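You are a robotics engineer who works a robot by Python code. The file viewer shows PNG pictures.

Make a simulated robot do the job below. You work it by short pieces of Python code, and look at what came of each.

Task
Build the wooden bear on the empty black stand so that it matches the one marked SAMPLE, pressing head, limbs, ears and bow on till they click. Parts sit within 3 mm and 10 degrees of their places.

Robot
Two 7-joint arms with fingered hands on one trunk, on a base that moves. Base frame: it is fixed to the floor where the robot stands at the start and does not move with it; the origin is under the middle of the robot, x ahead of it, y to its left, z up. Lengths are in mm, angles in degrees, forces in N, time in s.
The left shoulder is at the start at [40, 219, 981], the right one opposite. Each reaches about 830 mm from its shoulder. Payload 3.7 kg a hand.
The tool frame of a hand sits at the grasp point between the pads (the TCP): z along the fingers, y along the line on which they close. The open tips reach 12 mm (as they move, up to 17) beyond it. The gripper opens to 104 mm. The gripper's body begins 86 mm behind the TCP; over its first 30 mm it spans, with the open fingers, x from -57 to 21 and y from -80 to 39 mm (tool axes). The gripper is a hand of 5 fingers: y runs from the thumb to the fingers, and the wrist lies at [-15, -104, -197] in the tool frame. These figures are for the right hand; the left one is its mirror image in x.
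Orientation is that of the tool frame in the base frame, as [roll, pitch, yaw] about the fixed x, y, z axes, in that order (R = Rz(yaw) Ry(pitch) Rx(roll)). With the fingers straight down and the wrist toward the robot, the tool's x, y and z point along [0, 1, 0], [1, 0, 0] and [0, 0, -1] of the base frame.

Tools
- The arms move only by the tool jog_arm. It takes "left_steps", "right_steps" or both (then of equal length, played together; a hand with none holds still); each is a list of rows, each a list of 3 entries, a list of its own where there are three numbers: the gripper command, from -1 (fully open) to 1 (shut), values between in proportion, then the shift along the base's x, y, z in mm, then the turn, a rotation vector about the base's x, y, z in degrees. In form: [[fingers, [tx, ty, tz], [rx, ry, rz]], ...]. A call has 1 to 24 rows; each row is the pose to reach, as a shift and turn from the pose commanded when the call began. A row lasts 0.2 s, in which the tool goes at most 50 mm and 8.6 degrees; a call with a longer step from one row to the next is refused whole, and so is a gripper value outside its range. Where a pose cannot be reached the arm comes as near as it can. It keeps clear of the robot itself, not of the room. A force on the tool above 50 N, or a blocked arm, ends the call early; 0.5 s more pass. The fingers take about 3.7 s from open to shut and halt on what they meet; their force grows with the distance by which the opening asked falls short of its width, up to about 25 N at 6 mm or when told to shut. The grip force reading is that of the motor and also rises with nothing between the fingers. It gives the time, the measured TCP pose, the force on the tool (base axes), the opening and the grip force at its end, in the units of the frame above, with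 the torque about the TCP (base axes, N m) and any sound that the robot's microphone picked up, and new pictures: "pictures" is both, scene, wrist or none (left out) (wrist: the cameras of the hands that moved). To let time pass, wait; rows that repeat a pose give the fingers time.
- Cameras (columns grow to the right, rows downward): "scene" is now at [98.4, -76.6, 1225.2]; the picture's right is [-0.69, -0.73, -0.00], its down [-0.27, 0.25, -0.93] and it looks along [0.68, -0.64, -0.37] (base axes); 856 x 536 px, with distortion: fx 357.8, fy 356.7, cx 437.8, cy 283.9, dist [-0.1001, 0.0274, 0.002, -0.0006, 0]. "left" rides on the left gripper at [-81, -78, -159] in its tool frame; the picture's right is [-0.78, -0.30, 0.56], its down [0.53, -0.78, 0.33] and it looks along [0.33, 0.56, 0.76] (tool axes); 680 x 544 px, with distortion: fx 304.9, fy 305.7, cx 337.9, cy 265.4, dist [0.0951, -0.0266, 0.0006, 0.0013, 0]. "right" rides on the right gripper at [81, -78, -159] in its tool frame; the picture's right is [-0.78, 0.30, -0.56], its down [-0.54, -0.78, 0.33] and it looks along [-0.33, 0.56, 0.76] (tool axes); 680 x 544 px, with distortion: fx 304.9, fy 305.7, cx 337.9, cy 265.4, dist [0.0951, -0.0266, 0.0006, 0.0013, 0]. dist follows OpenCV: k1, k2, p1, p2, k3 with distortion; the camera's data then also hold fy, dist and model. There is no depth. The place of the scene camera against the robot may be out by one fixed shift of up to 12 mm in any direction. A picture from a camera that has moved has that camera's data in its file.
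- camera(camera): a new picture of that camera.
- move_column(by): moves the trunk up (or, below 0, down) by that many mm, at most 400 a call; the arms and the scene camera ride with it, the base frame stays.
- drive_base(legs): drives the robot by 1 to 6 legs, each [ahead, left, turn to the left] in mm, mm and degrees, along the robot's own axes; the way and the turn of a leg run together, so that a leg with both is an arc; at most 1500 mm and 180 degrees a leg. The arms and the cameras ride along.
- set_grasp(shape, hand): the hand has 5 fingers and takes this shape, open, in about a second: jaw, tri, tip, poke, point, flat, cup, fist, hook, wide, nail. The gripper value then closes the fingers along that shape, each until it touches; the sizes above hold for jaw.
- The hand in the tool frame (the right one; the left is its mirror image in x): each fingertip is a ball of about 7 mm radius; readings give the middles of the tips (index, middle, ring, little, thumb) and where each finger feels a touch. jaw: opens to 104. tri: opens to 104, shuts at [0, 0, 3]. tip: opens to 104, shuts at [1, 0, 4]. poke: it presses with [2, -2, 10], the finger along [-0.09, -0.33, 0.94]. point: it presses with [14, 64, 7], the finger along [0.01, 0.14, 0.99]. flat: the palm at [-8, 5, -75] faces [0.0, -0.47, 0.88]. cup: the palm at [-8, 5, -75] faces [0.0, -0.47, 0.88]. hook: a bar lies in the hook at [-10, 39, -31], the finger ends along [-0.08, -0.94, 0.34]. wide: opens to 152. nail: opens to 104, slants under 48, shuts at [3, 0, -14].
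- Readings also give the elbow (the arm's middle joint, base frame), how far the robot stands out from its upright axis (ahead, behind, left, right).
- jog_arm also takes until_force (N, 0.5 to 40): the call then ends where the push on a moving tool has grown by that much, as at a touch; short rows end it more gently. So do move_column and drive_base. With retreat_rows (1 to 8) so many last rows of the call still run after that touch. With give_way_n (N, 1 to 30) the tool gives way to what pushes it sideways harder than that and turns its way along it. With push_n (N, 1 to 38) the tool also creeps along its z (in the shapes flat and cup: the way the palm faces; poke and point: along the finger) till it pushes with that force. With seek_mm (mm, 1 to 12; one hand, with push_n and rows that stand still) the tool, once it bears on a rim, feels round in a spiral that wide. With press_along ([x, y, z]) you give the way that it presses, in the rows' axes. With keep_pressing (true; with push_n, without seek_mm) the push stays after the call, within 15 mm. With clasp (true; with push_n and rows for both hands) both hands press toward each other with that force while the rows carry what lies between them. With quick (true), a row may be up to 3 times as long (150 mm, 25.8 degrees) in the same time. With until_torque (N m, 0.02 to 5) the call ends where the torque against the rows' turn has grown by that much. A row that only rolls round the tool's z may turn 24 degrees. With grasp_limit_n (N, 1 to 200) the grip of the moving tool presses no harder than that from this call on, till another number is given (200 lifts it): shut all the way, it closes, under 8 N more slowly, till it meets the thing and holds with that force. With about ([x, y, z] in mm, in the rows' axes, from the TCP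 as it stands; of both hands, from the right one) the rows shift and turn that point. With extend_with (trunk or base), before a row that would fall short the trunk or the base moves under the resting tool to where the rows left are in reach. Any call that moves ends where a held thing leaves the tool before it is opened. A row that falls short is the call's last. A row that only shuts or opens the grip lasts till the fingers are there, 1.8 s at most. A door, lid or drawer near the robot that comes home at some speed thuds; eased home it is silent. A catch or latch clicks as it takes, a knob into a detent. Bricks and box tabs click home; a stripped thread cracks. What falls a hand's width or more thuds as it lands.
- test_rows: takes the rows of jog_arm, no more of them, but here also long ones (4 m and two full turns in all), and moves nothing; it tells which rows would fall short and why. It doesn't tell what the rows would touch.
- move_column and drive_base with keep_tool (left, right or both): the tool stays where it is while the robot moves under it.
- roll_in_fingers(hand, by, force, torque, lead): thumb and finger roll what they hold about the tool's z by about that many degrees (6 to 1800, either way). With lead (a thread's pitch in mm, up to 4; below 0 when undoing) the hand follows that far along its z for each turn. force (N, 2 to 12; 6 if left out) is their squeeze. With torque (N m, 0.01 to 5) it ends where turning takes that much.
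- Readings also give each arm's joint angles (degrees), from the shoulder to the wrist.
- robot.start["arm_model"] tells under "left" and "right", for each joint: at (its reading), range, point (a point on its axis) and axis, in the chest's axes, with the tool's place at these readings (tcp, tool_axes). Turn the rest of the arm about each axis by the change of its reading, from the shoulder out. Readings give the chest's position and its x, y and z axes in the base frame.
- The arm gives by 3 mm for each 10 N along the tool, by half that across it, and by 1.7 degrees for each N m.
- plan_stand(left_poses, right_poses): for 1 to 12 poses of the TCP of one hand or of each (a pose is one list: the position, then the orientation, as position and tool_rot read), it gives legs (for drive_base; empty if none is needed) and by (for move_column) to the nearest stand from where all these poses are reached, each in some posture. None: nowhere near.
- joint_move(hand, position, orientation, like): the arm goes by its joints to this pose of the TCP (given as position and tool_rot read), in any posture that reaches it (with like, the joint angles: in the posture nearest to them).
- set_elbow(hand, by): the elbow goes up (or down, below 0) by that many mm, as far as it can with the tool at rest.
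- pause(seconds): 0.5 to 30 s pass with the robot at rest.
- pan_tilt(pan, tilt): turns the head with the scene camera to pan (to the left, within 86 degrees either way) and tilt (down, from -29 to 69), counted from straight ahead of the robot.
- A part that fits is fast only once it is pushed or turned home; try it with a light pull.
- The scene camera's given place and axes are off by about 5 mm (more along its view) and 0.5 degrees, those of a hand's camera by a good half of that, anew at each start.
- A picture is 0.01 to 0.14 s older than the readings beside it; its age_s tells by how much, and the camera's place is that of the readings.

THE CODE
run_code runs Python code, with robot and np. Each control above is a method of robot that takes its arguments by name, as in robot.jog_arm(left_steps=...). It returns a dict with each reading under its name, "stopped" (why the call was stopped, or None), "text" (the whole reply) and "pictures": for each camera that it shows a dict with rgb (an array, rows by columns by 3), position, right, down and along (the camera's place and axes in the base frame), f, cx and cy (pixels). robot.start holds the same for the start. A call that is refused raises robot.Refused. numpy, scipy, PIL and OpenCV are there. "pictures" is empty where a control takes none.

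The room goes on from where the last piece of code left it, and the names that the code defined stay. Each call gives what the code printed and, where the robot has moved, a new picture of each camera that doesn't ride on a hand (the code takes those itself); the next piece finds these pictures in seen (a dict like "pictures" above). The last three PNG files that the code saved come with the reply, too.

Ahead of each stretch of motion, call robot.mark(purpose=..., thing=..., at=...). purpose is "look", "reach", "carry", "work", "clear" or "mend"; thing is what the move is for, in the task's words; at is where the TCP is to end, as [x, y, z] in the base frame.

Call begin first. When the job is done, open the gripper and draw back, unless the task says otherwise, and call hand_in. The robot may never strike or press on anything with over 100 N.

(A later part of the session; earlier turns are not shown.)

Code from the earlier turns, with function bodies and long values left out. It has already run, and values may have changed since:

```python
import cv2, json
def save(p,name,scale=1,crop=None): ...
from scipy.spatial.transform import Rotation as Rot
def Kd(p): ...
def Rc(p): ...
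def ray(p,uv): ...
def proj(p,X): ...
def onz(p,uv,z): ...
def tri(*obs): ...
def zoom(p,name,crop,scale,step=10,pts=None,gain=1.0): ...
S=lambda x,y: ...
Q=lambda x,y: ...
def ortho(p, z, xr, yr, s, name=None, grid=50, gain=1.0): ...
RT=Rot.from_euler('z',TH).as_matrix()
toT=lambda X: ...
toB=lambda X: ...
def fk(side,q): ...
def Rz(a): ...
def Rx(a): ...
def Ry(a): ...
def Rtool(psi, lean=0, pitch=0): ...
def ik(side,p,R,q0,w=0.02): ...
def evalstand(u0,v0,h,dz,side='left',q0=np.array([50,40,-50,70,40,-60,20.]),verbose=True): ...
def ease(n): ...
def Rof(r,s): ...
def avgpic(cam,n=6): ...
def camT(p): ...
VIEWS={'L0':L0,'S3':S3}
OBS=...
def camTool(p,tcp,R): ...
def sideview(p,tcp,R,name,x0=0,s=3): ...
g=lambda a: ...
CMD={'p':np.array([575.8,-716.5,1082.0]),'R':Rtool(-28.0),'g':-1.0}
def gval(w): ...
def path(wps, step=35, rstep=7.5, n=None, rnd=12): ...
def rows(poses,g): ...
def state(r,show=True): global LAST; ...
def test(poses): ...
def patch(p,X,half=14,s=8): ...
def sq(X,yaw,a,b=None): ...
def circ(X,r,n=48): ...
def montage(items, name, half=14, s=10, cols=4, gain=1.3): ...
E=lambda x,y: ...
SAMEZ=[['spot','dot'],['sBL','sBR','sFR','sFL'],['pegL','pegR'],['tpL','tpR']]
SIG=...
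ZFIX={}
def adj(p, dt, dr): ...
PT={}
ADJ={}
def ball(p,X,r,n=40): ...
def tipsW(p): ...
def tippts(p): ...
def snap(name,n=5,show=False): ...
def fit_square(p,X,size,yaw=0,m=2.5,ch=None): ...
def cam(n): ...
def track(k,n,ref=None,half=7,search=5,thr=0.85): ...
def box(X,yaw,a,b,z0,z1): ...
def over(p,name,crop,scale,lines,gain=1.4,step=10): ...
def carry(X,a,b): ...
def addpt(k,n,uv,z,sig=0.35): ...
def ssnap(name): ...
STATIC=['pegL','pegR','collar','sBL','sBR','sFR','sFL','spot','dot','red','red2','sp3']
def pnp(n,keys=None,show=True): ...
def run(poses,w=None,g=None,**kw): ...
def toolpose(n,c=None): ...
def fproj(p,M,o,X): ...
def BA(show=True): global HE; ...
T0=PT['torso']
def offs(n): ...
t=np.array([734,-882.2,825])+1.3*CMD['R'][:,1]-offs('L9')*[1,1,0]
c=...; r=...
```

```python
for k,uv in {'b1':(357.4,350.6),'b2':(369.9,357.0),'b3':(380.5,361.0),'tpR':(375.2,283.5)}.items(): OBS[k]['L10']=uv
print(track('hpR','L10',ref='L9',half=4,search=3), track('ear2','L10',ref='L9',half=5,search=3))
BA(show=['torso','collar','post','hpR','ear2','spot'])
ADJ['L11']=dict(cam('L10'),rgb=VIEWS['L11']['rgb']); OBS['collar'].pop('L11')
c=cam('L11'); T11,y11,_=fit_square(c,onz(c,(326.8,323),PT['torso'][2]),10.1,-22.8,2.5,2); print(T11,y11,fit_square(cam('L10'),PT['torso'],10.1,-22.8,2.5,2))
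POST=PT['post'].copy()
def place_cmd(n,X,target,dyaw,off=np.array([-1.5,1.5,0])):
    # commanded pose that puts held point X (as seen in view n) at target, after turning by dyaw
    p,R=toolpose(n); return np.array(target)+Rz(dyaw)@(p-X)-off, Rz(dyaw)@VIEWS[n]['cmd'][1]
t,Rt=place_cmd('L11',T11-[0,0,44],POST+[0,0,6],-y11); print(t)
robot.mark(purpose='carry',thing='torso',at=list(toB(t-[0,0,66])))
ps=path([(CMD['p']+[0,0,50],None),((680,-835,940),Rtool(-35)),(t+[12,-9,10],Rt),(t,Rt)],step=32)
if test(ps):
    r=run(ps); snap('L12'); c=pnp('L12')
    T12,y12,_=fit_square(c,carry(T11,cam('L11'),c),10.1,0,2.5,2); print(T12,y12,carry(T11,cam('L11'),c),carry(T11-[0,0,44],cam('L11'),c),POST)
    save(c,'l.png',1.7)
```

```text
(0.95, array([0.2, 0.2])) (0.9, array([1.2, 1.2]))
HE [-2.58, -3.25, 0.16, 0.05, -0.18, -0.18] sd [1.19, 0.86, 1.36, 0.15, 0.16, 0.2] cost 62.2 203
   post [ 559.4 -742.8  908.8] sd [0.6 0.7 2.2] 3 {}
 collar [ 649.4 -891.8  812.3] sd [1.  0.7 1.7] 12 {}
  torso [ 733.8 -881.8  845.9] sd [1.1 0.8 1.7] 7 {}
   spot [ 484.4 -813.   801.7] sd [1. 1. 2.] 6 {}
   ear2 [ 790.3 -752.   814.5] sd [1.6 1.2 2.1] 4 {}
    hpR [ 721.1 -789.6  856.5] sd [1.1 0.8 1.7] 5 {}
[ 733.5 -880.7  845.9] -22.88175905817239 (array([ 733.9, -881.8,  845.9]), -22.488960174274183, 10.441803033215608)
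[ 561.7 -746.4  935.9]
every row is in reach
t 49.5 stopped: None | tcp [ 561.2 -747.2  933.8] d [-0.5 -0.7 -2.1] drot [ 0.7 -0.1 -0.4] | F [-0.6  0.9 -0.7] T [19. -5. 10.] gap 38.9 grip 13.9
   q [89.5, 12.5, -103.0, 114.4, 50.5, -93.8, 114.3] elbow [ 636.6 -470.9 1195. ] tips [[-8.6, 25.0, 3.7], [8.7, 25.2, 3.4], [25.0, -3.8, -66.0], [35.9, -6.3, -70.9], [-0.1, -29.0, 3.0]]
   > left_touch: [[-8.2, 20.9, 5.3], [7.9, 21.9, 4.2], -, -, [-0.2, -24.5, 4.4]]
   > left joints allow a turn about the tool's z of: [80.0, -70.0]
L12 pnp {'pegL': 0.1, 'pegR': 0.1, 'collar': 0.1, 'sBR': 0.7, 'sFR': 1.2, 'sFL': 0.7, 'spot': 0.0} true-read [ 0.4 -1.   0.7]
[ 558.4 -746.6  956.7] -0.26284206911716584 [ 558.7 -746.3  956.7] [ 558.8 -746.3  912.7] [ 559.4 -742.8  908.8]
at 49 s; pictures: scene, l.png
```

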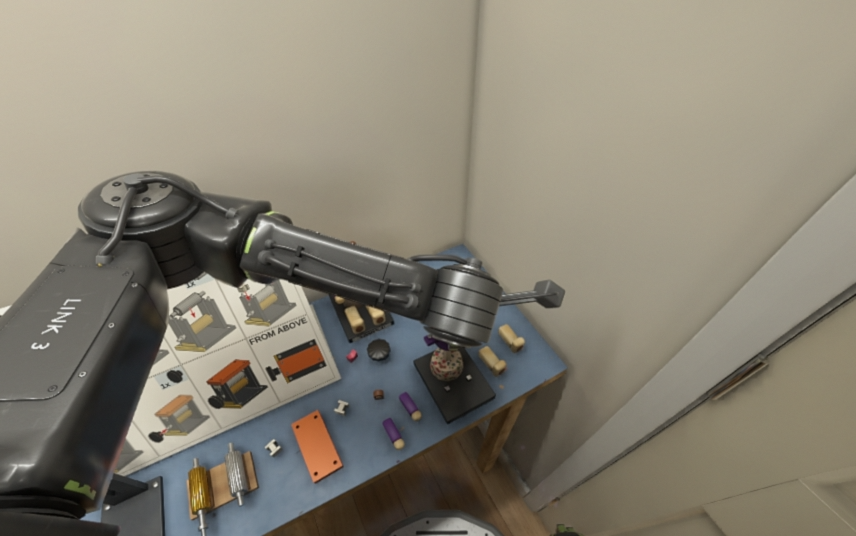

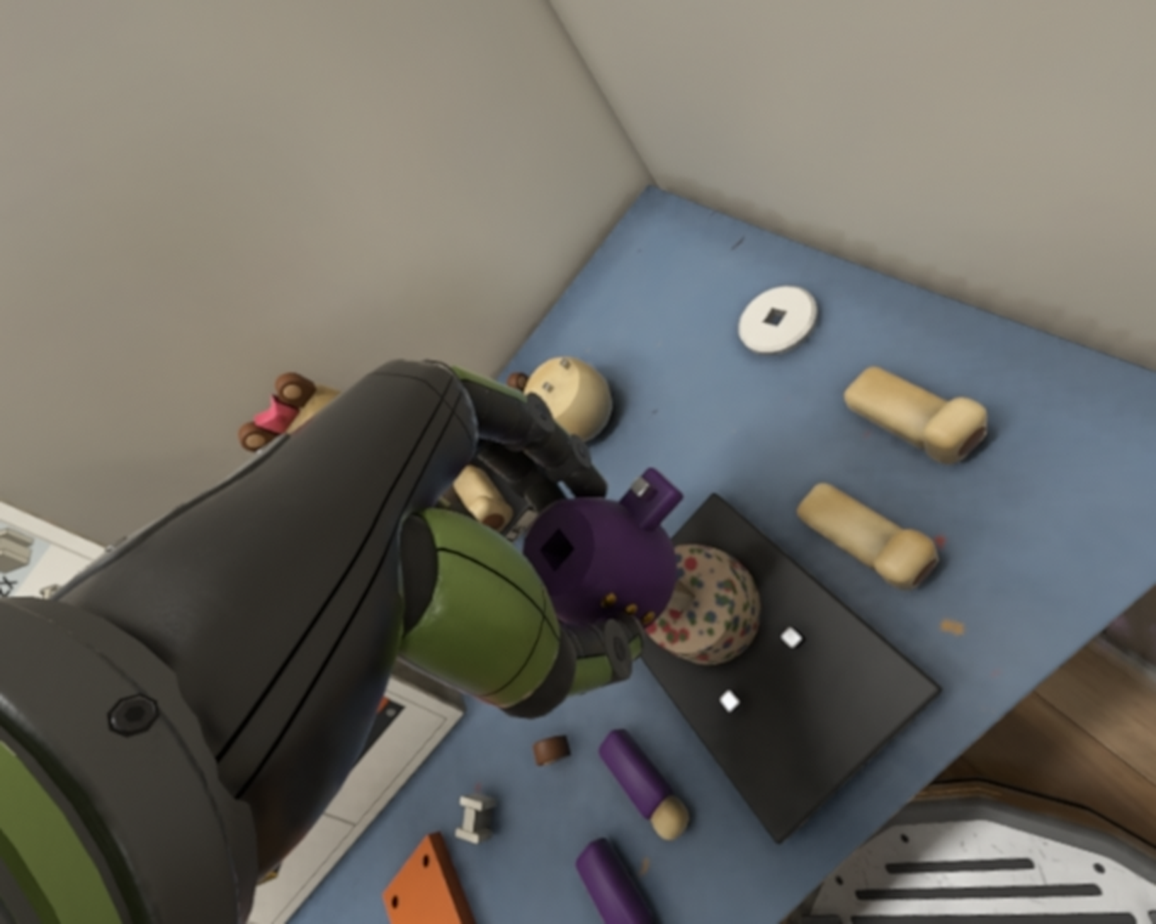

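```python
def imtrack(a,b,uv,h=7,s=5):
    T=cv2.getRectSubPix(a['rgb'],(2*h+1,2*h+1),tuple(map(float,uv))).astype('f'); I=cv2.getRectSubPix(b['rgb'],(2*(h+s)+1,)*2,tuple(map(float,uv))).astype('f')
    M=cv2.matchTemplate(I,T,cv2.TM_CCOEFF_NORMED); i,j=np.unravel_index(M.argmax(),M.shape); i=min(max(i,1),2*s-1); j=min(max(j,1),2*s-1)
    par=lambda l,c,r:(l-r)/(2*(l-2*c+r))
    return np.array([j-s+par(M[i,j-1],M[i,j],M[i,j+1]),i-s+par(M[i-1,j],M[i,j],M[i+1,j])]),round(float(M[i,j]),2)
for uv in [(326.8,323),(357.3,353),(380.3,363.2),(375.7,285.7)]: print(imtrack(VIEWS['L11'],VIEWS['L12'],uv,6))
t=CMD['p']+[0.9,3.8,-1]
r=run([(t,CMD['R'])]); snap('L13'); c=pnp('L13')
T13,y13,_=fit_square(c,carry(T11,cam('L11'),c),10.1,0,2.5,2); print(T13,y13)
e=POST[:2]-T13[:2]
if np.linalg.norm(e)<1.6:
    t=CMD['p']+[e[0],e[1],0]
    r=run([(t-[0,0,d],CMD['R']) for d in [1,3.5,6,8.5,11,13,15,18]+list(np.arange(22,64,5))+[65,67,69]],until_force=3.5)
    snap('L14'); c=pnp('L14'); print(fit_square(c,carry(T13,cam('L13'),c),10.1,0,2.5,2))
    zoom(c,'a.png',(270,250,490,430),5,gain=1.4)
```

```text
(array([ 0.7, -0.8]), 0.64)
(array([ 2.2, -0.9]), 0.93)
(array([ 1.9, -1.3]), 0.4)
(array([-0.1, -0.3]), 0.39)
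t 50.2 stopped: None | tcp [ 561.5 -741.8  934.7] d [-1.1  0.9 -0.2] drot [ 0.7 -0.  -0.5] | F [ 0.6  0.3 -0.4] T [  2.  10. -10.] gap 38.9 grip 13.5
   q [89.6, 13.3, -103.0, 115.1, 50.4, -93.7, 114.2] elbow [ 638.4 -465.7 1194.1] tips [[-8.6, 25.0, 3.7], [8.7, 25.2, 3.4], [25.0, -3.8, -66.0], [35.9, -6.3, -70.9], [-0.1, -29.0, 3.0]]
   > left_touch: [[-7.4, 21.1, 5.4], [8.4, 22.3, 4.2], -, -, [0.1, -23.6, 3.8]]
   > left joints allow a turn about the tool's z of: [80.0, -80.0]
L13 pnp {'pegL': 0.1, 'pegR': 0.1, 'collar': 0.1, 'sBR': 0.8, 'sFR': 1.3, 'sFL': 0.7, 'spot': 0.1} true-read [-0.1 -0.5  1. ]
[ 559.7 -742.3  956.7] -0.23168059609857955
t 52.3 stopped: stopped in row 8 (left hand): the force on the tool changed by as much as was asked; the commanded pose now lies on the row's line, as far along as the tool got | tcp [ 560.4 -742.   920.3] d [-1.9  1.1  0. ] drot [ 0.7 -0.  -0.5] | F [-0.1 -0.1  1.3] T [ 27. -17.  10.] gap 38.9 grip 14.3
   q [88.0, 13.0, -104.1, 114.6, 48.6, -93.3, 114.7] elbow [ 634.6 -465.8 1184.8] tips [[-8.6, 25.0, 3.7], [8.7, 25.2, 3.4], [25.0, -3.8, -66.0], [35.9, -6.3, -70.9], [0.1, -30.7, 2.8]]
   > left_touch: [[-7.6, 21.2, 4.7], [8.4, 22.1, 3.7], -, -, [-0.2, -24.6, 3.8]]
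   > left joints allow a turn about the tool's z of: [80.0, -70.0]
   > stopped in row 8 (left hand): the force on the tool changed by as much as was asked; the commanded pose now lies on the row's line, as far along as the tool got
L14 pnp {'pegL': 0.1, 'pegR': 0.1, 'collar': 0.1, 'sBR': 0.7, 'sFR': 1.1, 'sFL': 0.4, 'spot': 0.3} true-read [-0.7  0.   0.1]
(array([ 558.7, -742. ,  943.8]), -0.4943076381535634, 10.277404934239746)
at 52 s; pictures: scene, a.png
```

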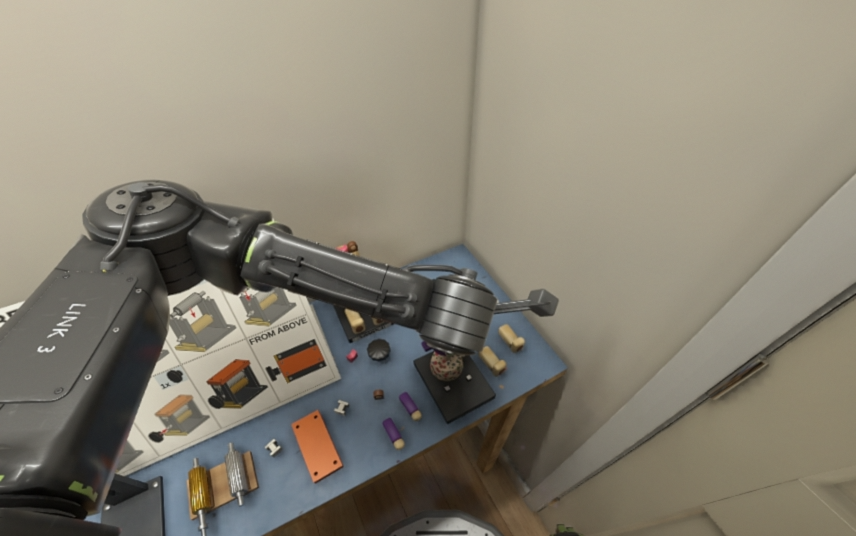

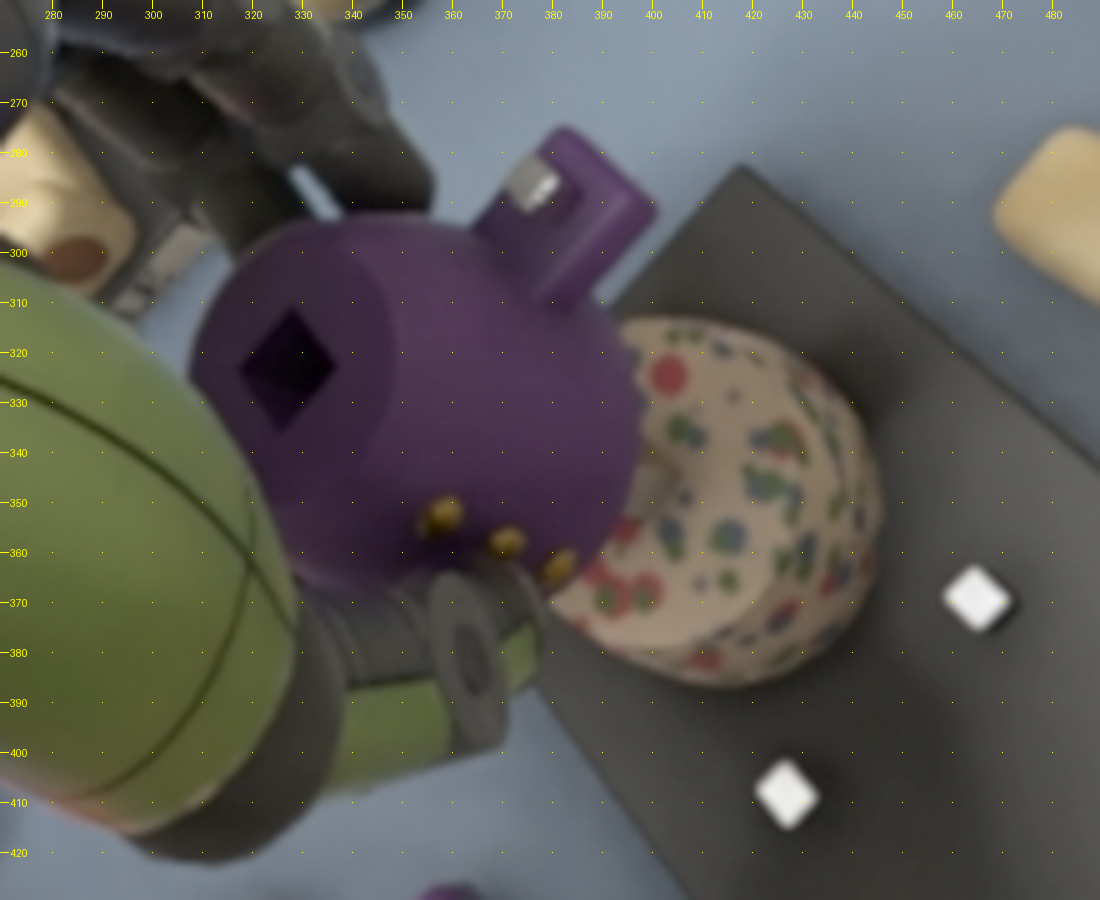

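```python
robot.mark(purpose='work',thing='torso',at=list(toB([561,-744,870])))
r=run([(CMD['p'],CMD['R'])]*3,push_n=6,seek_mm=2)
snap('L15'); c=pnp('L15'); print(carry(T13,cam('L13'),c))
zoom(c,'a.png',(270,250,490,430),5,gain=1.4)
Cc=PT['collar']
montage([('collar '+n,cam(n),Cc,[circ(Cc,22.5)]) for n in ('L2','L8','L10')],'b.png',half=35,s=6,cols=3)
```

```text
t 76.5 stopped: None | tcp [ 559.8 -743.3  869.2] d [-0.8  0.9  0. ] drot [ 0.5  0.  -0.1] | F [-0.7 -0.4  4.3] T [-7. 12. 40.] gap 37.9 grip 14.1
   q [80.2, 12.3, -106.4, 110.8, 40.4, -91.9, 115.0] elbow [ 632.2 -469.4 1142.8] tips [[-8.6, 25.0, 3.7], [8.7, 25.2, 3.4], [25.0, -3.8, -66.0], [35.9, -6.3, -70.9], [1.3, -29.4, 3.0]]
   > left_mean force: [-0.24, -1.75, 2.47]
   > left_touch: [[-8.1, 21.7, 5.3], [8.1, 20.2, 4.4], -, -, [0.4, -25.2, 3.6]]
   > left joints allow a turn about the tool's z of: [80.0, -80.0]
   > the left tool went since the first touch: [0.1, -0.6, -0.2]
L15 pnp {'pegL': 0.1, 'pegR': 0.1, 'collar': 0.2, 'sBR': 0.7, 'sFL': 0.5, 'spot': 0.5, 'dot': 0.5} true-read [-0.7 -0.7  2.2]
[ 557.5 -744.   892.3]
at 77 s; pictures: scene, a.png, b.png
```

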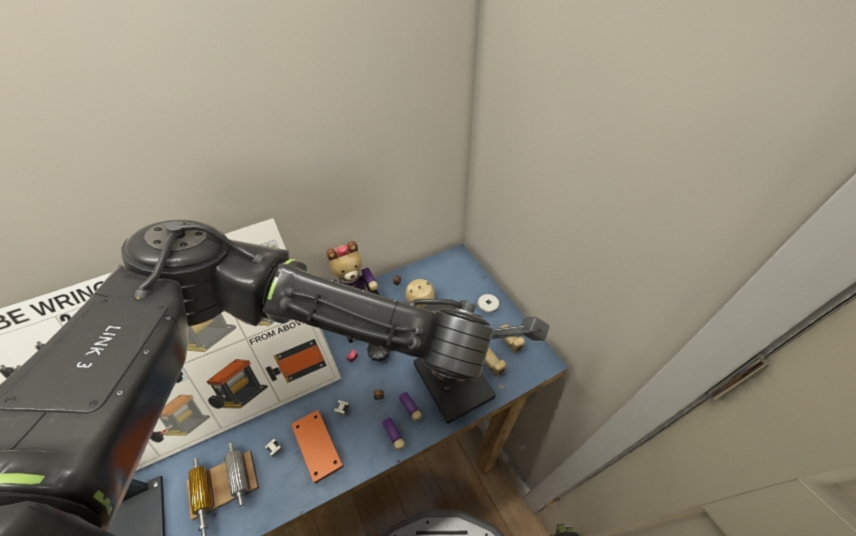

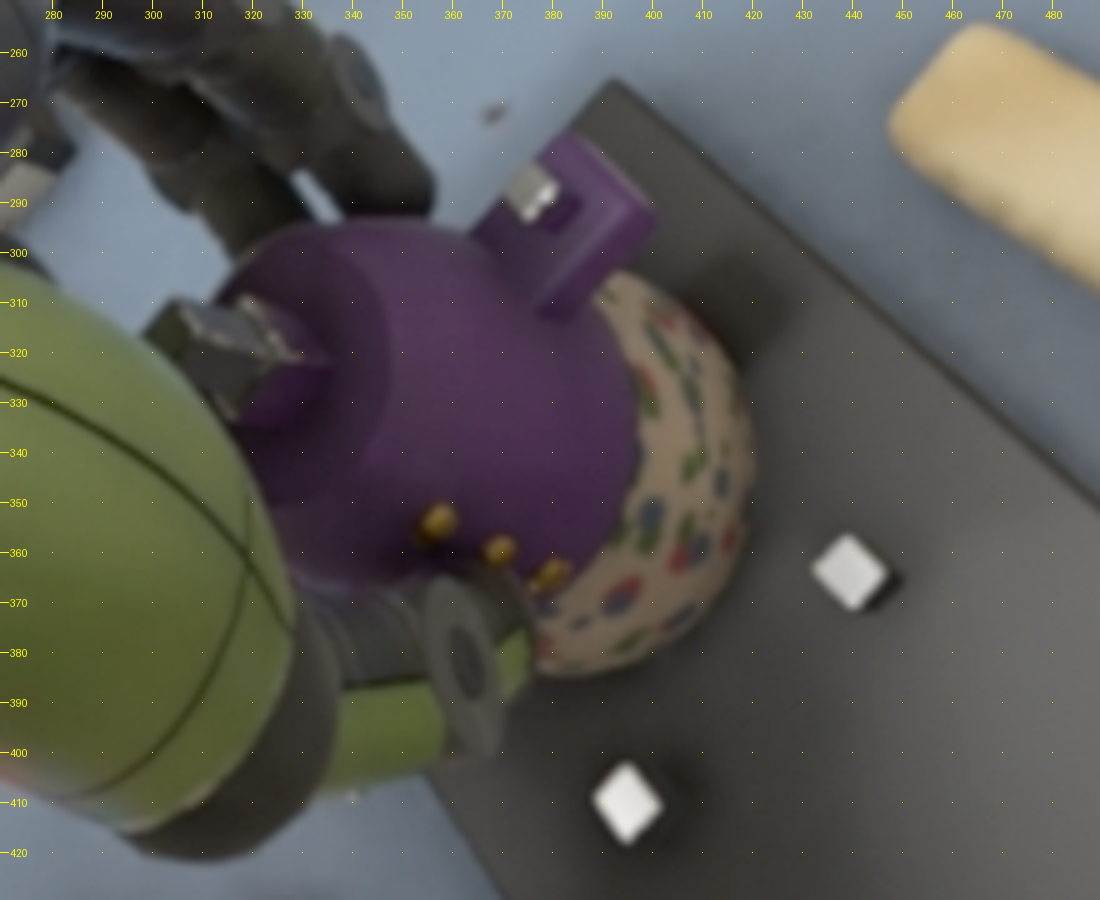

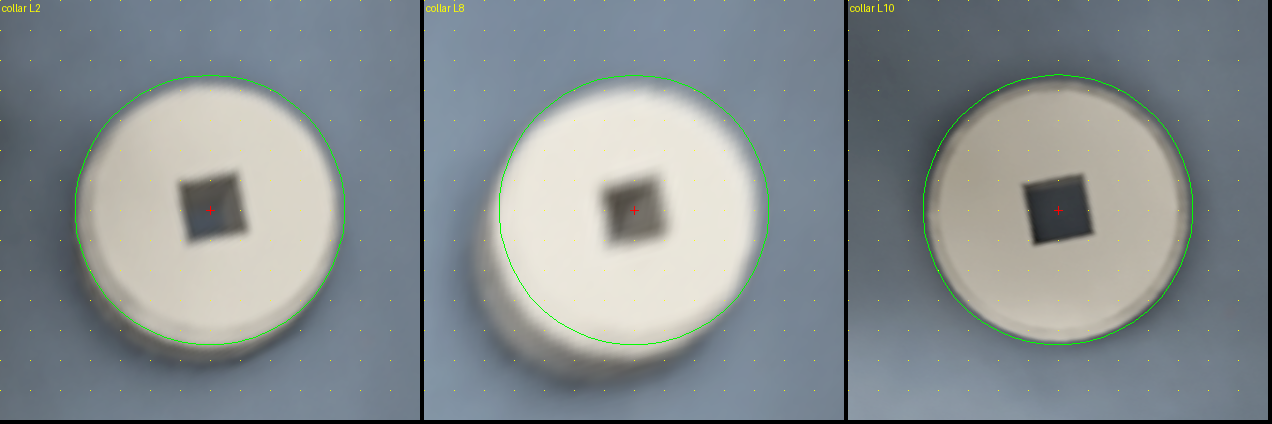

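```python
A=[];b=[]
for n,uvs in {'L1':[E(262,2),E(540,270)],'L9':[E(2,22),E(540,392)],'L12':[E(548,2),E(650,173)],'S3':[(480,2),(465,225)],'L5':[E(15,3),E(480,330)],'L0':[E(500,2),E(685,285)]}.items():
    for uv in uvs:
        o,v=ray(cam(n),uv); nn=np.array([-v[1],v[0]])/np.hypot(v[0],v[1]); A.append(nn); b.append(nn@o[:2])
W=np.linalg.lstsq(np.array(A),np.array(b),rcond=None)[0]; print('wall corner',W,np.array(A)@W-b)
print('table corner',onz(cam('L1'),E(551,293),801),onz(cam('L12'),E(651,184),801))
SIG['collar']=0.7; ZFIX['collar']=(807.5,0.7)
COL=onz(cam('L10'),OBS['collar']['L10'],807); print(COL,fit_square(cam('L10'),COL,10.4,9.6))
robot.mark(purpose='clear',thing='torso',at=list(toB([560,-744,935])))
r=run([(CMD['p'],CMD['R'])],w=60)
robot.mark(purpose='reach',thing='collar',at=list(toB([652,-893,811])))
ps=path([(CMD['p']+[0,0,68],None),((640,-872,915),Rtool(-40)),((652,-892.5,865),Rtool(-40)),((652,-892.5,835),Rtool(-40))],step=32)
if test(ps):
    r=run(ps); snap('L16'); c=pnp('L16'); save(c,'l.png',1.7); print(toolpose('L16')[0],fit_square(c,COL,10.4,9.6))
    montage([('collar',c,COL,[circ(COL,20),circ(COL-[0,0,3],22.3),sq(COL,9.6,10.6)])],'b.png',half=35,s=10,cols=1)
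```

```text
wall corner [ 847.4 -951.4] [ 0.   3.7  0.8 -0.1 -0.3 -0.   2.6  1.8 -6.7 -0.6 -0.2 -0.9]
table corner [ 832.4 -942.8  801. ] [ 834.5 -942.4  801. ]
[ 650.2 -891.7  807. ] (array([ 650.2, -891.7,  807. ]), 10.450313702124474, 10.651385727323044)
t 78.3 stopped: None | tcp [ 560.1 -743.5  869.4] d [-0.5  0.7  0.2] drot [ 0.7  0.1 -0.1] | F [-0.4  0.9  0.2] T [ 0.  0. 20.] gap 61.6 grip 0.0
   q [80.2, 12.3, -106.3, 110.7, 40.5, -92.0, 114.8] elbow [ 632.2 -469.4 1142.8] tips [[-8.9, 36.5, 4.2], [8.8, 37.2, 3.7], [24.6, -6.7, -55.8], [35.3, -8.5, -62.0], [0.4, -39.5, 2.9]]
   > left_mean force: [-0.26, -0.01, 0.37]
   > left joints allow a turn about the tool's z of: [80.0, -80.0]
every row is in reach
t 81.0 stopped: None | tcp [ 651.2 -891.9  831. ] d [-0.8  0.6 -4. ] drot [ 0.6  0.  -0.1] | F [-0.  -0.6  0.7] T [-17. -27. -10.] gap 61.6 grip 0.1
   q [76.6, -1.7, -104.0, 64.3, 46.4, -56.3, 73.1] elbow [ 595.2 -535.3 1120.2] tips [[-8.9, 36.5, 4.2], [8.8, 37.2, 3.7], [24.6, -6.7, -55.8], [35.3, -8.5, -62.0], [0.4, -39.5, 2.9]]
   > left joints allow a turn about the tool's z of: [40.0, -50.0]
L16 pnp {'collar': 0.3} true-read [0.8 0.3 0.5]
[ 652.1 -891.5  831.6] (array([ 652.3, -891.5,  807. ]), 10.26354829704613, 10.530981916563919)
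at 81 s; pictures: scene, l.png, b.png
```

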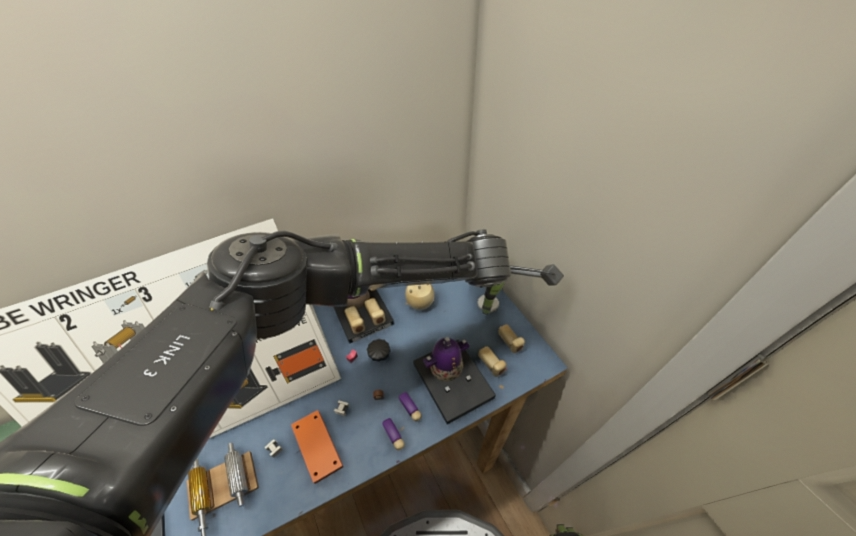

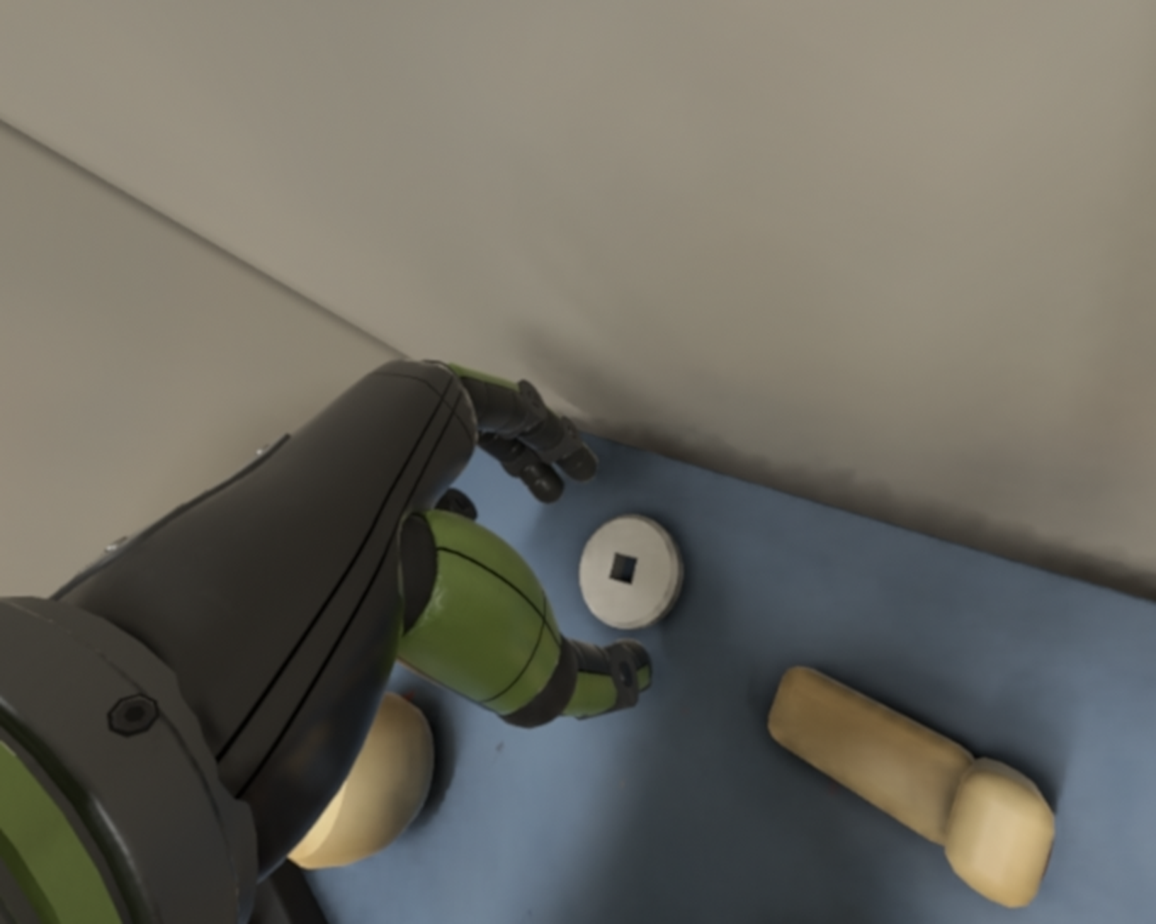

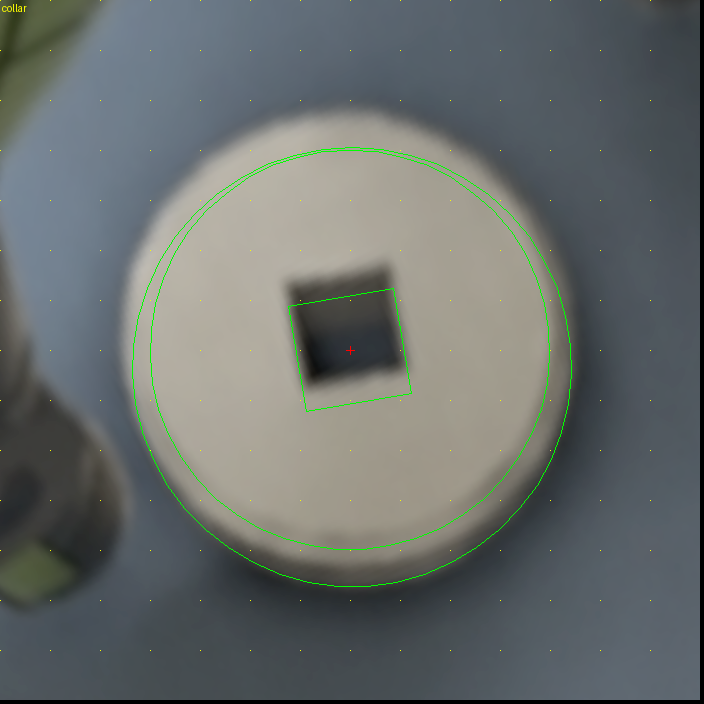

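```python
t=CMD['p']+[0,-0.6,0]
r=run([(t-[0,0,d],CMD['R']) for d in (5,10,15,18,20,22,24,26,28)],w=57,until_force=2)
print(r.get('left_touch'))
if r['stopped'] and r['left_position'][2]<816:
    snap('L17')
    r=run([(CMD['p']+[0,0,0.3],CMD['R'])]*2,g=1,grasp_limit_n=9)
    if r['left_gripper_force']<5: r=run([(CMD['p'],CMD['R'])],g=1)
    c=snap('L18'); zoom(c,'a.png',(270,250,450,420),6,gain=1.4)
    for n in ('L17','L18'): print(fit_square(cam(n),[650,-891.7,808.5],10.4,9.6))
```

```text
t 83.0 stopped: stopped in row 8 (left hand): the force on the tool changed by as much as was asked; the commanded pose now lies on the row's line, as far along as the tool got | tcp [ 651.4 -893.3  811.7] d [-0.6 -0.2  0. ] drot [ 0.5 -0.2 -0.2] | F [-0.5 -0.2  1.3] T [-77. -23. -10.] gap 56.8 grip 0.0
   q [69.7, -1.9, -96.5, 61.6, 39.0, -57.9, 68.9] elbow [ 583.1 -532.2 1089.6] tips [[-8.9, 35.8, 4.7], [9.1, 35.8, 4.5], [24.6, -6.7, -55.8], [35.3, -8.5, -62.0], [-0.1, -36.5, 2.9]]
   > left_touch: [[-12.7, 37.3, 12.5], [12.5, 34.0, 11.4], -, -, -]
   > left joints allow a turn about the tool's z of: [40.0, -40.0]
   > stopped in row 8 (left hand): the force on the tool changed by as much as was asked; the commanded pose now lies on the row's line, as far along as the tool got
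[[-12.7, 37.3, 12.5], [12.5, 34.0, 11.4], None, None, None]
t 84.8 stopped: None | tcp [ 649.8 -893.7  814.5] d [-2.2 -0.6  2.5] drot [ 0.5 -0.2 -0.2] | F [ 0.4 -0.4  3.4] T [39. -9.  0.] gap 35.8 grip 5.0
   q [69.9, -1.8, -96.4, 61.9, 39.2, -58.1, 68.7] elbow [ 585.4 -528.8 1088.3] tips [[-9.0, 23.5, 3.0], [9.7, 22.9, 3.2], [24.8, -7.5, -60.7], [35.0, -6.7, -66.9], [0.5, -26.2, 2.7]]
   > left_touch: [[-6.6, 19.7, 7.1], [7.7, 19.5, 6.9], -, -, [0.5, -22.0, 7.2]]
   > left joints allow a turn about the tool's z of: [40.0, -40.0]
(array([ 651.1, -891.6,  808.5]), 9.760505269577012, 10.437997995222071)
(array([ 651.9, -892.1,  808.5]), 10.240361255101897, 10.442149532165065)
at 85 s; pictures: scene, a.png
```

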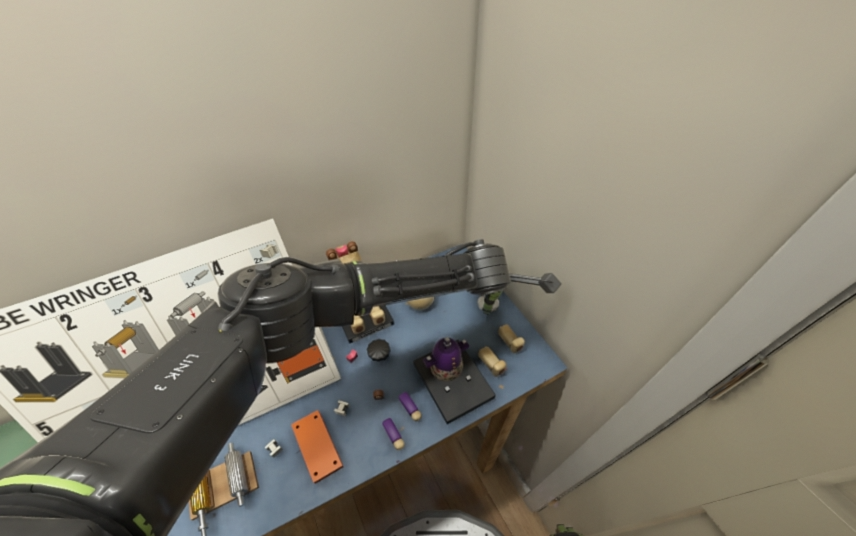

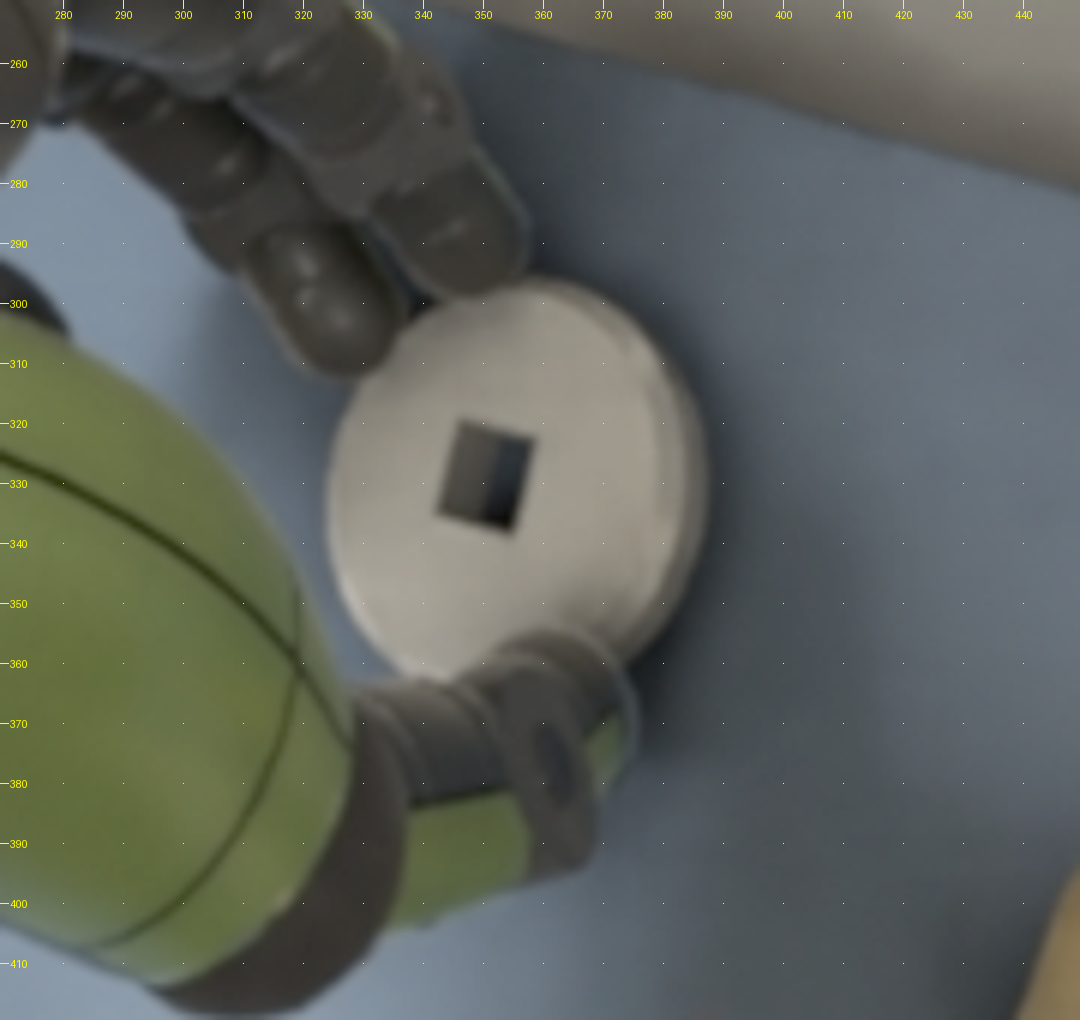

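```python
robot.mark(purpose='carry',thing='collar',at=list(toB([561,-744,905])))
r=run([(CMD['p']+[0,0,d],CMD['R']) for d in (4,9,16)])
c=snap('L19'); zoom(c,'a.png',(270,250,450,420),6,gain=1.4)
```

```text
t 85.8 stopped: stopped in row 3 (left hand): the held thing left the tool; the commanded pose is now the measured one | tcp [ 649.5 -891.8  829. ] d [-2.5  1.3  1. ] drot [ 0.6  0.  -0.2] | F [ 0.5 -0.2 -0.2] T [-19. -37.  30.] gap 25.8 grip 0.1
   q [71.1, -0.8, -95.4, 64.3, 40.0, -60.0, 68.5] elbow [ 590.3 -529.3 1096.7] tips [[-8.4, 17.5, 2.7], [9.3, 18.0, 3.3], [25.3, -7.2, -57.3], [36.6, -8.5, -63.4], [-0.2, -19.2, 2.1]]
   > left joints allow a turn about the tool's z of: [80.0, -50.0]
   > stopped in row 3 (left hand): the held thing left the tool; the commanded pose is now the measured one
at 87 s; pictures: scene, a.png
```

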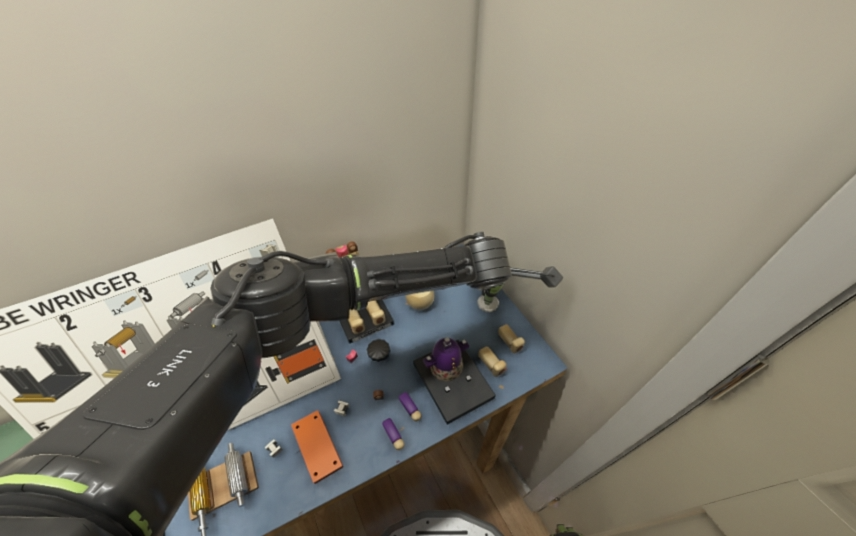

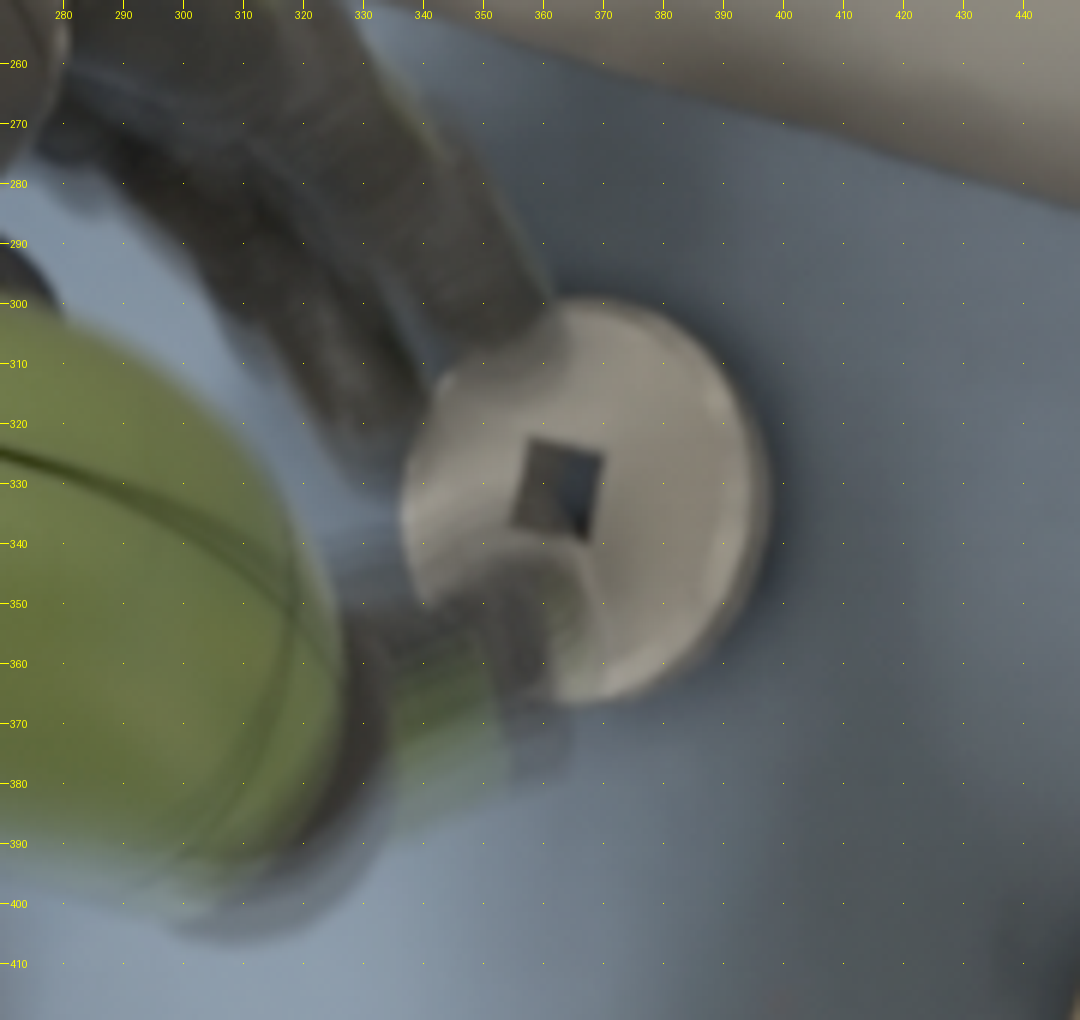

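```python
CMD['p']=toT(r['left_position'])+[0.5,0,0]; CMD['R']=RT.T@Rof(r,'left')
robot.mark(purpose='mend',thing='collar',at=list(toB([651,-892,808])))
r=robot.set_grasp(shape='nail',hand='left'); CMD['g']=-1; state(r)
r=run([(CMD['p'],CMD['R'])]*2,w=50)
c=snap('L20'); c=cam('L20'); zoom(c,'a.png',(270,250,450,420),6,gain=1.4,pts=tippts(c)); print(fit_square(c,[650,-891.7,808.3],10.4,9.6))
```

```text
t 87.4 stopped: None | tcp [ 649.9 -891.7  828.8] d [-0.1  0.1 -0.2] drot [ 0.1 -0.1 -0. ] | F [-0.1  0.3 -0.6] T [19. -5. 20.] gap 97.4 grip 0.0
   q [71.1, -0.9, -95.4, 64.3, 40.0, -60.0, 68.5] elbow [ 590.3 -529.3 1096.7] tips [[-2.3, 57.8, 3.4], [8.9, -5.4, -44.9], [25.2, -6.9, -54.7], [36.2, -8.1, -62.3], [0.0, -58.1, 2.0]]
t 89.4 stopped: None | tcp [ 650.  -891.6  828.8] d [ 0.1  0.2 -0.2] drot [ 0.1 -0.1 -0. ] | F [-0.1  0.4  0.5] T [-22.  -5. -20.] gap 36.2 grip 0.1
   q [71.1, -0.8, -95.4, 64.3, 40.0, -60.0, 68.5] elbow [ 590.3 -529.3 1096.7] tips [[-0.8, 24.5, -10.8], [9.1, -4.3, -50.7], [25.2, -6.5, -58.4], [35.5, -8.7, -65.3], [-1.2, -24.6, -14.0]]
   > left_mean force: [-0.08, -0.08, -0.06]
   > left joints allow a turn about the tool's z of: [80.0, -50.0]
(array([ 650.9, -891.2,  808.3]), 12.307756219103721, 10.297668069250395)
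at 90 s; pictures: scene, a.png
```

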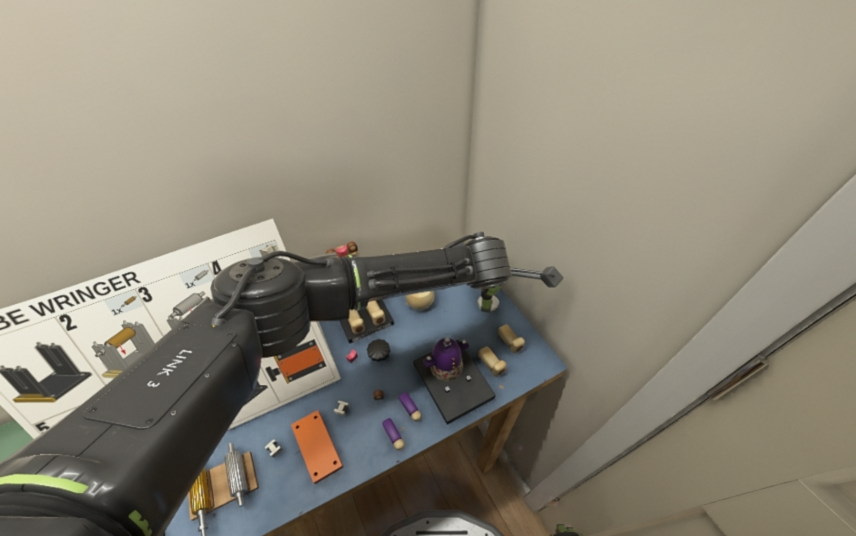

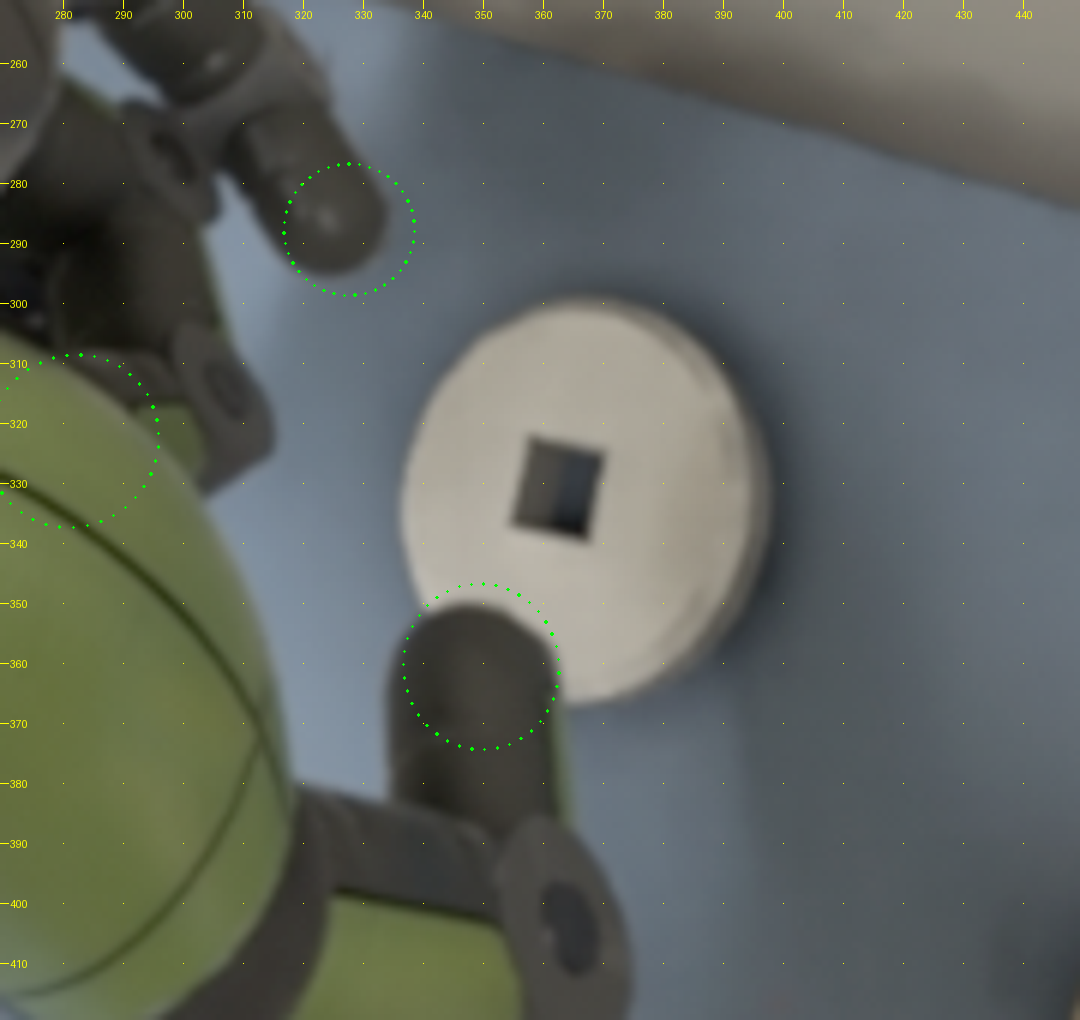

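```python
r=run([(CMD['p']+[1.2,0.8,-3],CMD['R'])]*2,w=63)
c=snap('L21'); c=cam('L21'); zoom(c,'a.png',(270,250,450,440),6,gain=1.4,pts=tippts(c)); print(fit_square(c,[650,-891.7,808.3],10.4,11))
```

```text
t 90.1 stopped: None | tcp [ 650.9 -890.7  826.2] d [-0.3  0.3  0.2] drot [ 0.1 -0.1 -0. ] | F [-0.3 -0.1 -0.4] T [ 10.  -2. -20.] gap 61.7 grip 0.0
   q [70.9, -0.7, -95.5, 64.2, 39.8, -59.8, 68.5] elbow [ 589.1 -529.1 1094.8] tips [[0.3, 38.1, -2.9], [9.0, -4.2, -48.0], [24.6, -7.0, -54.5], [36.6, -7.7, -62.0], [0.1, -39.0, -3.8]]
   > left joints allow a turn about the tool's z of: [80.0, -50.0]
(array([ 651.5, -892.9,  808.3]), 11.580749798548748, 10.366180803627486)
at 90 s; pictures: scene, a.png
```

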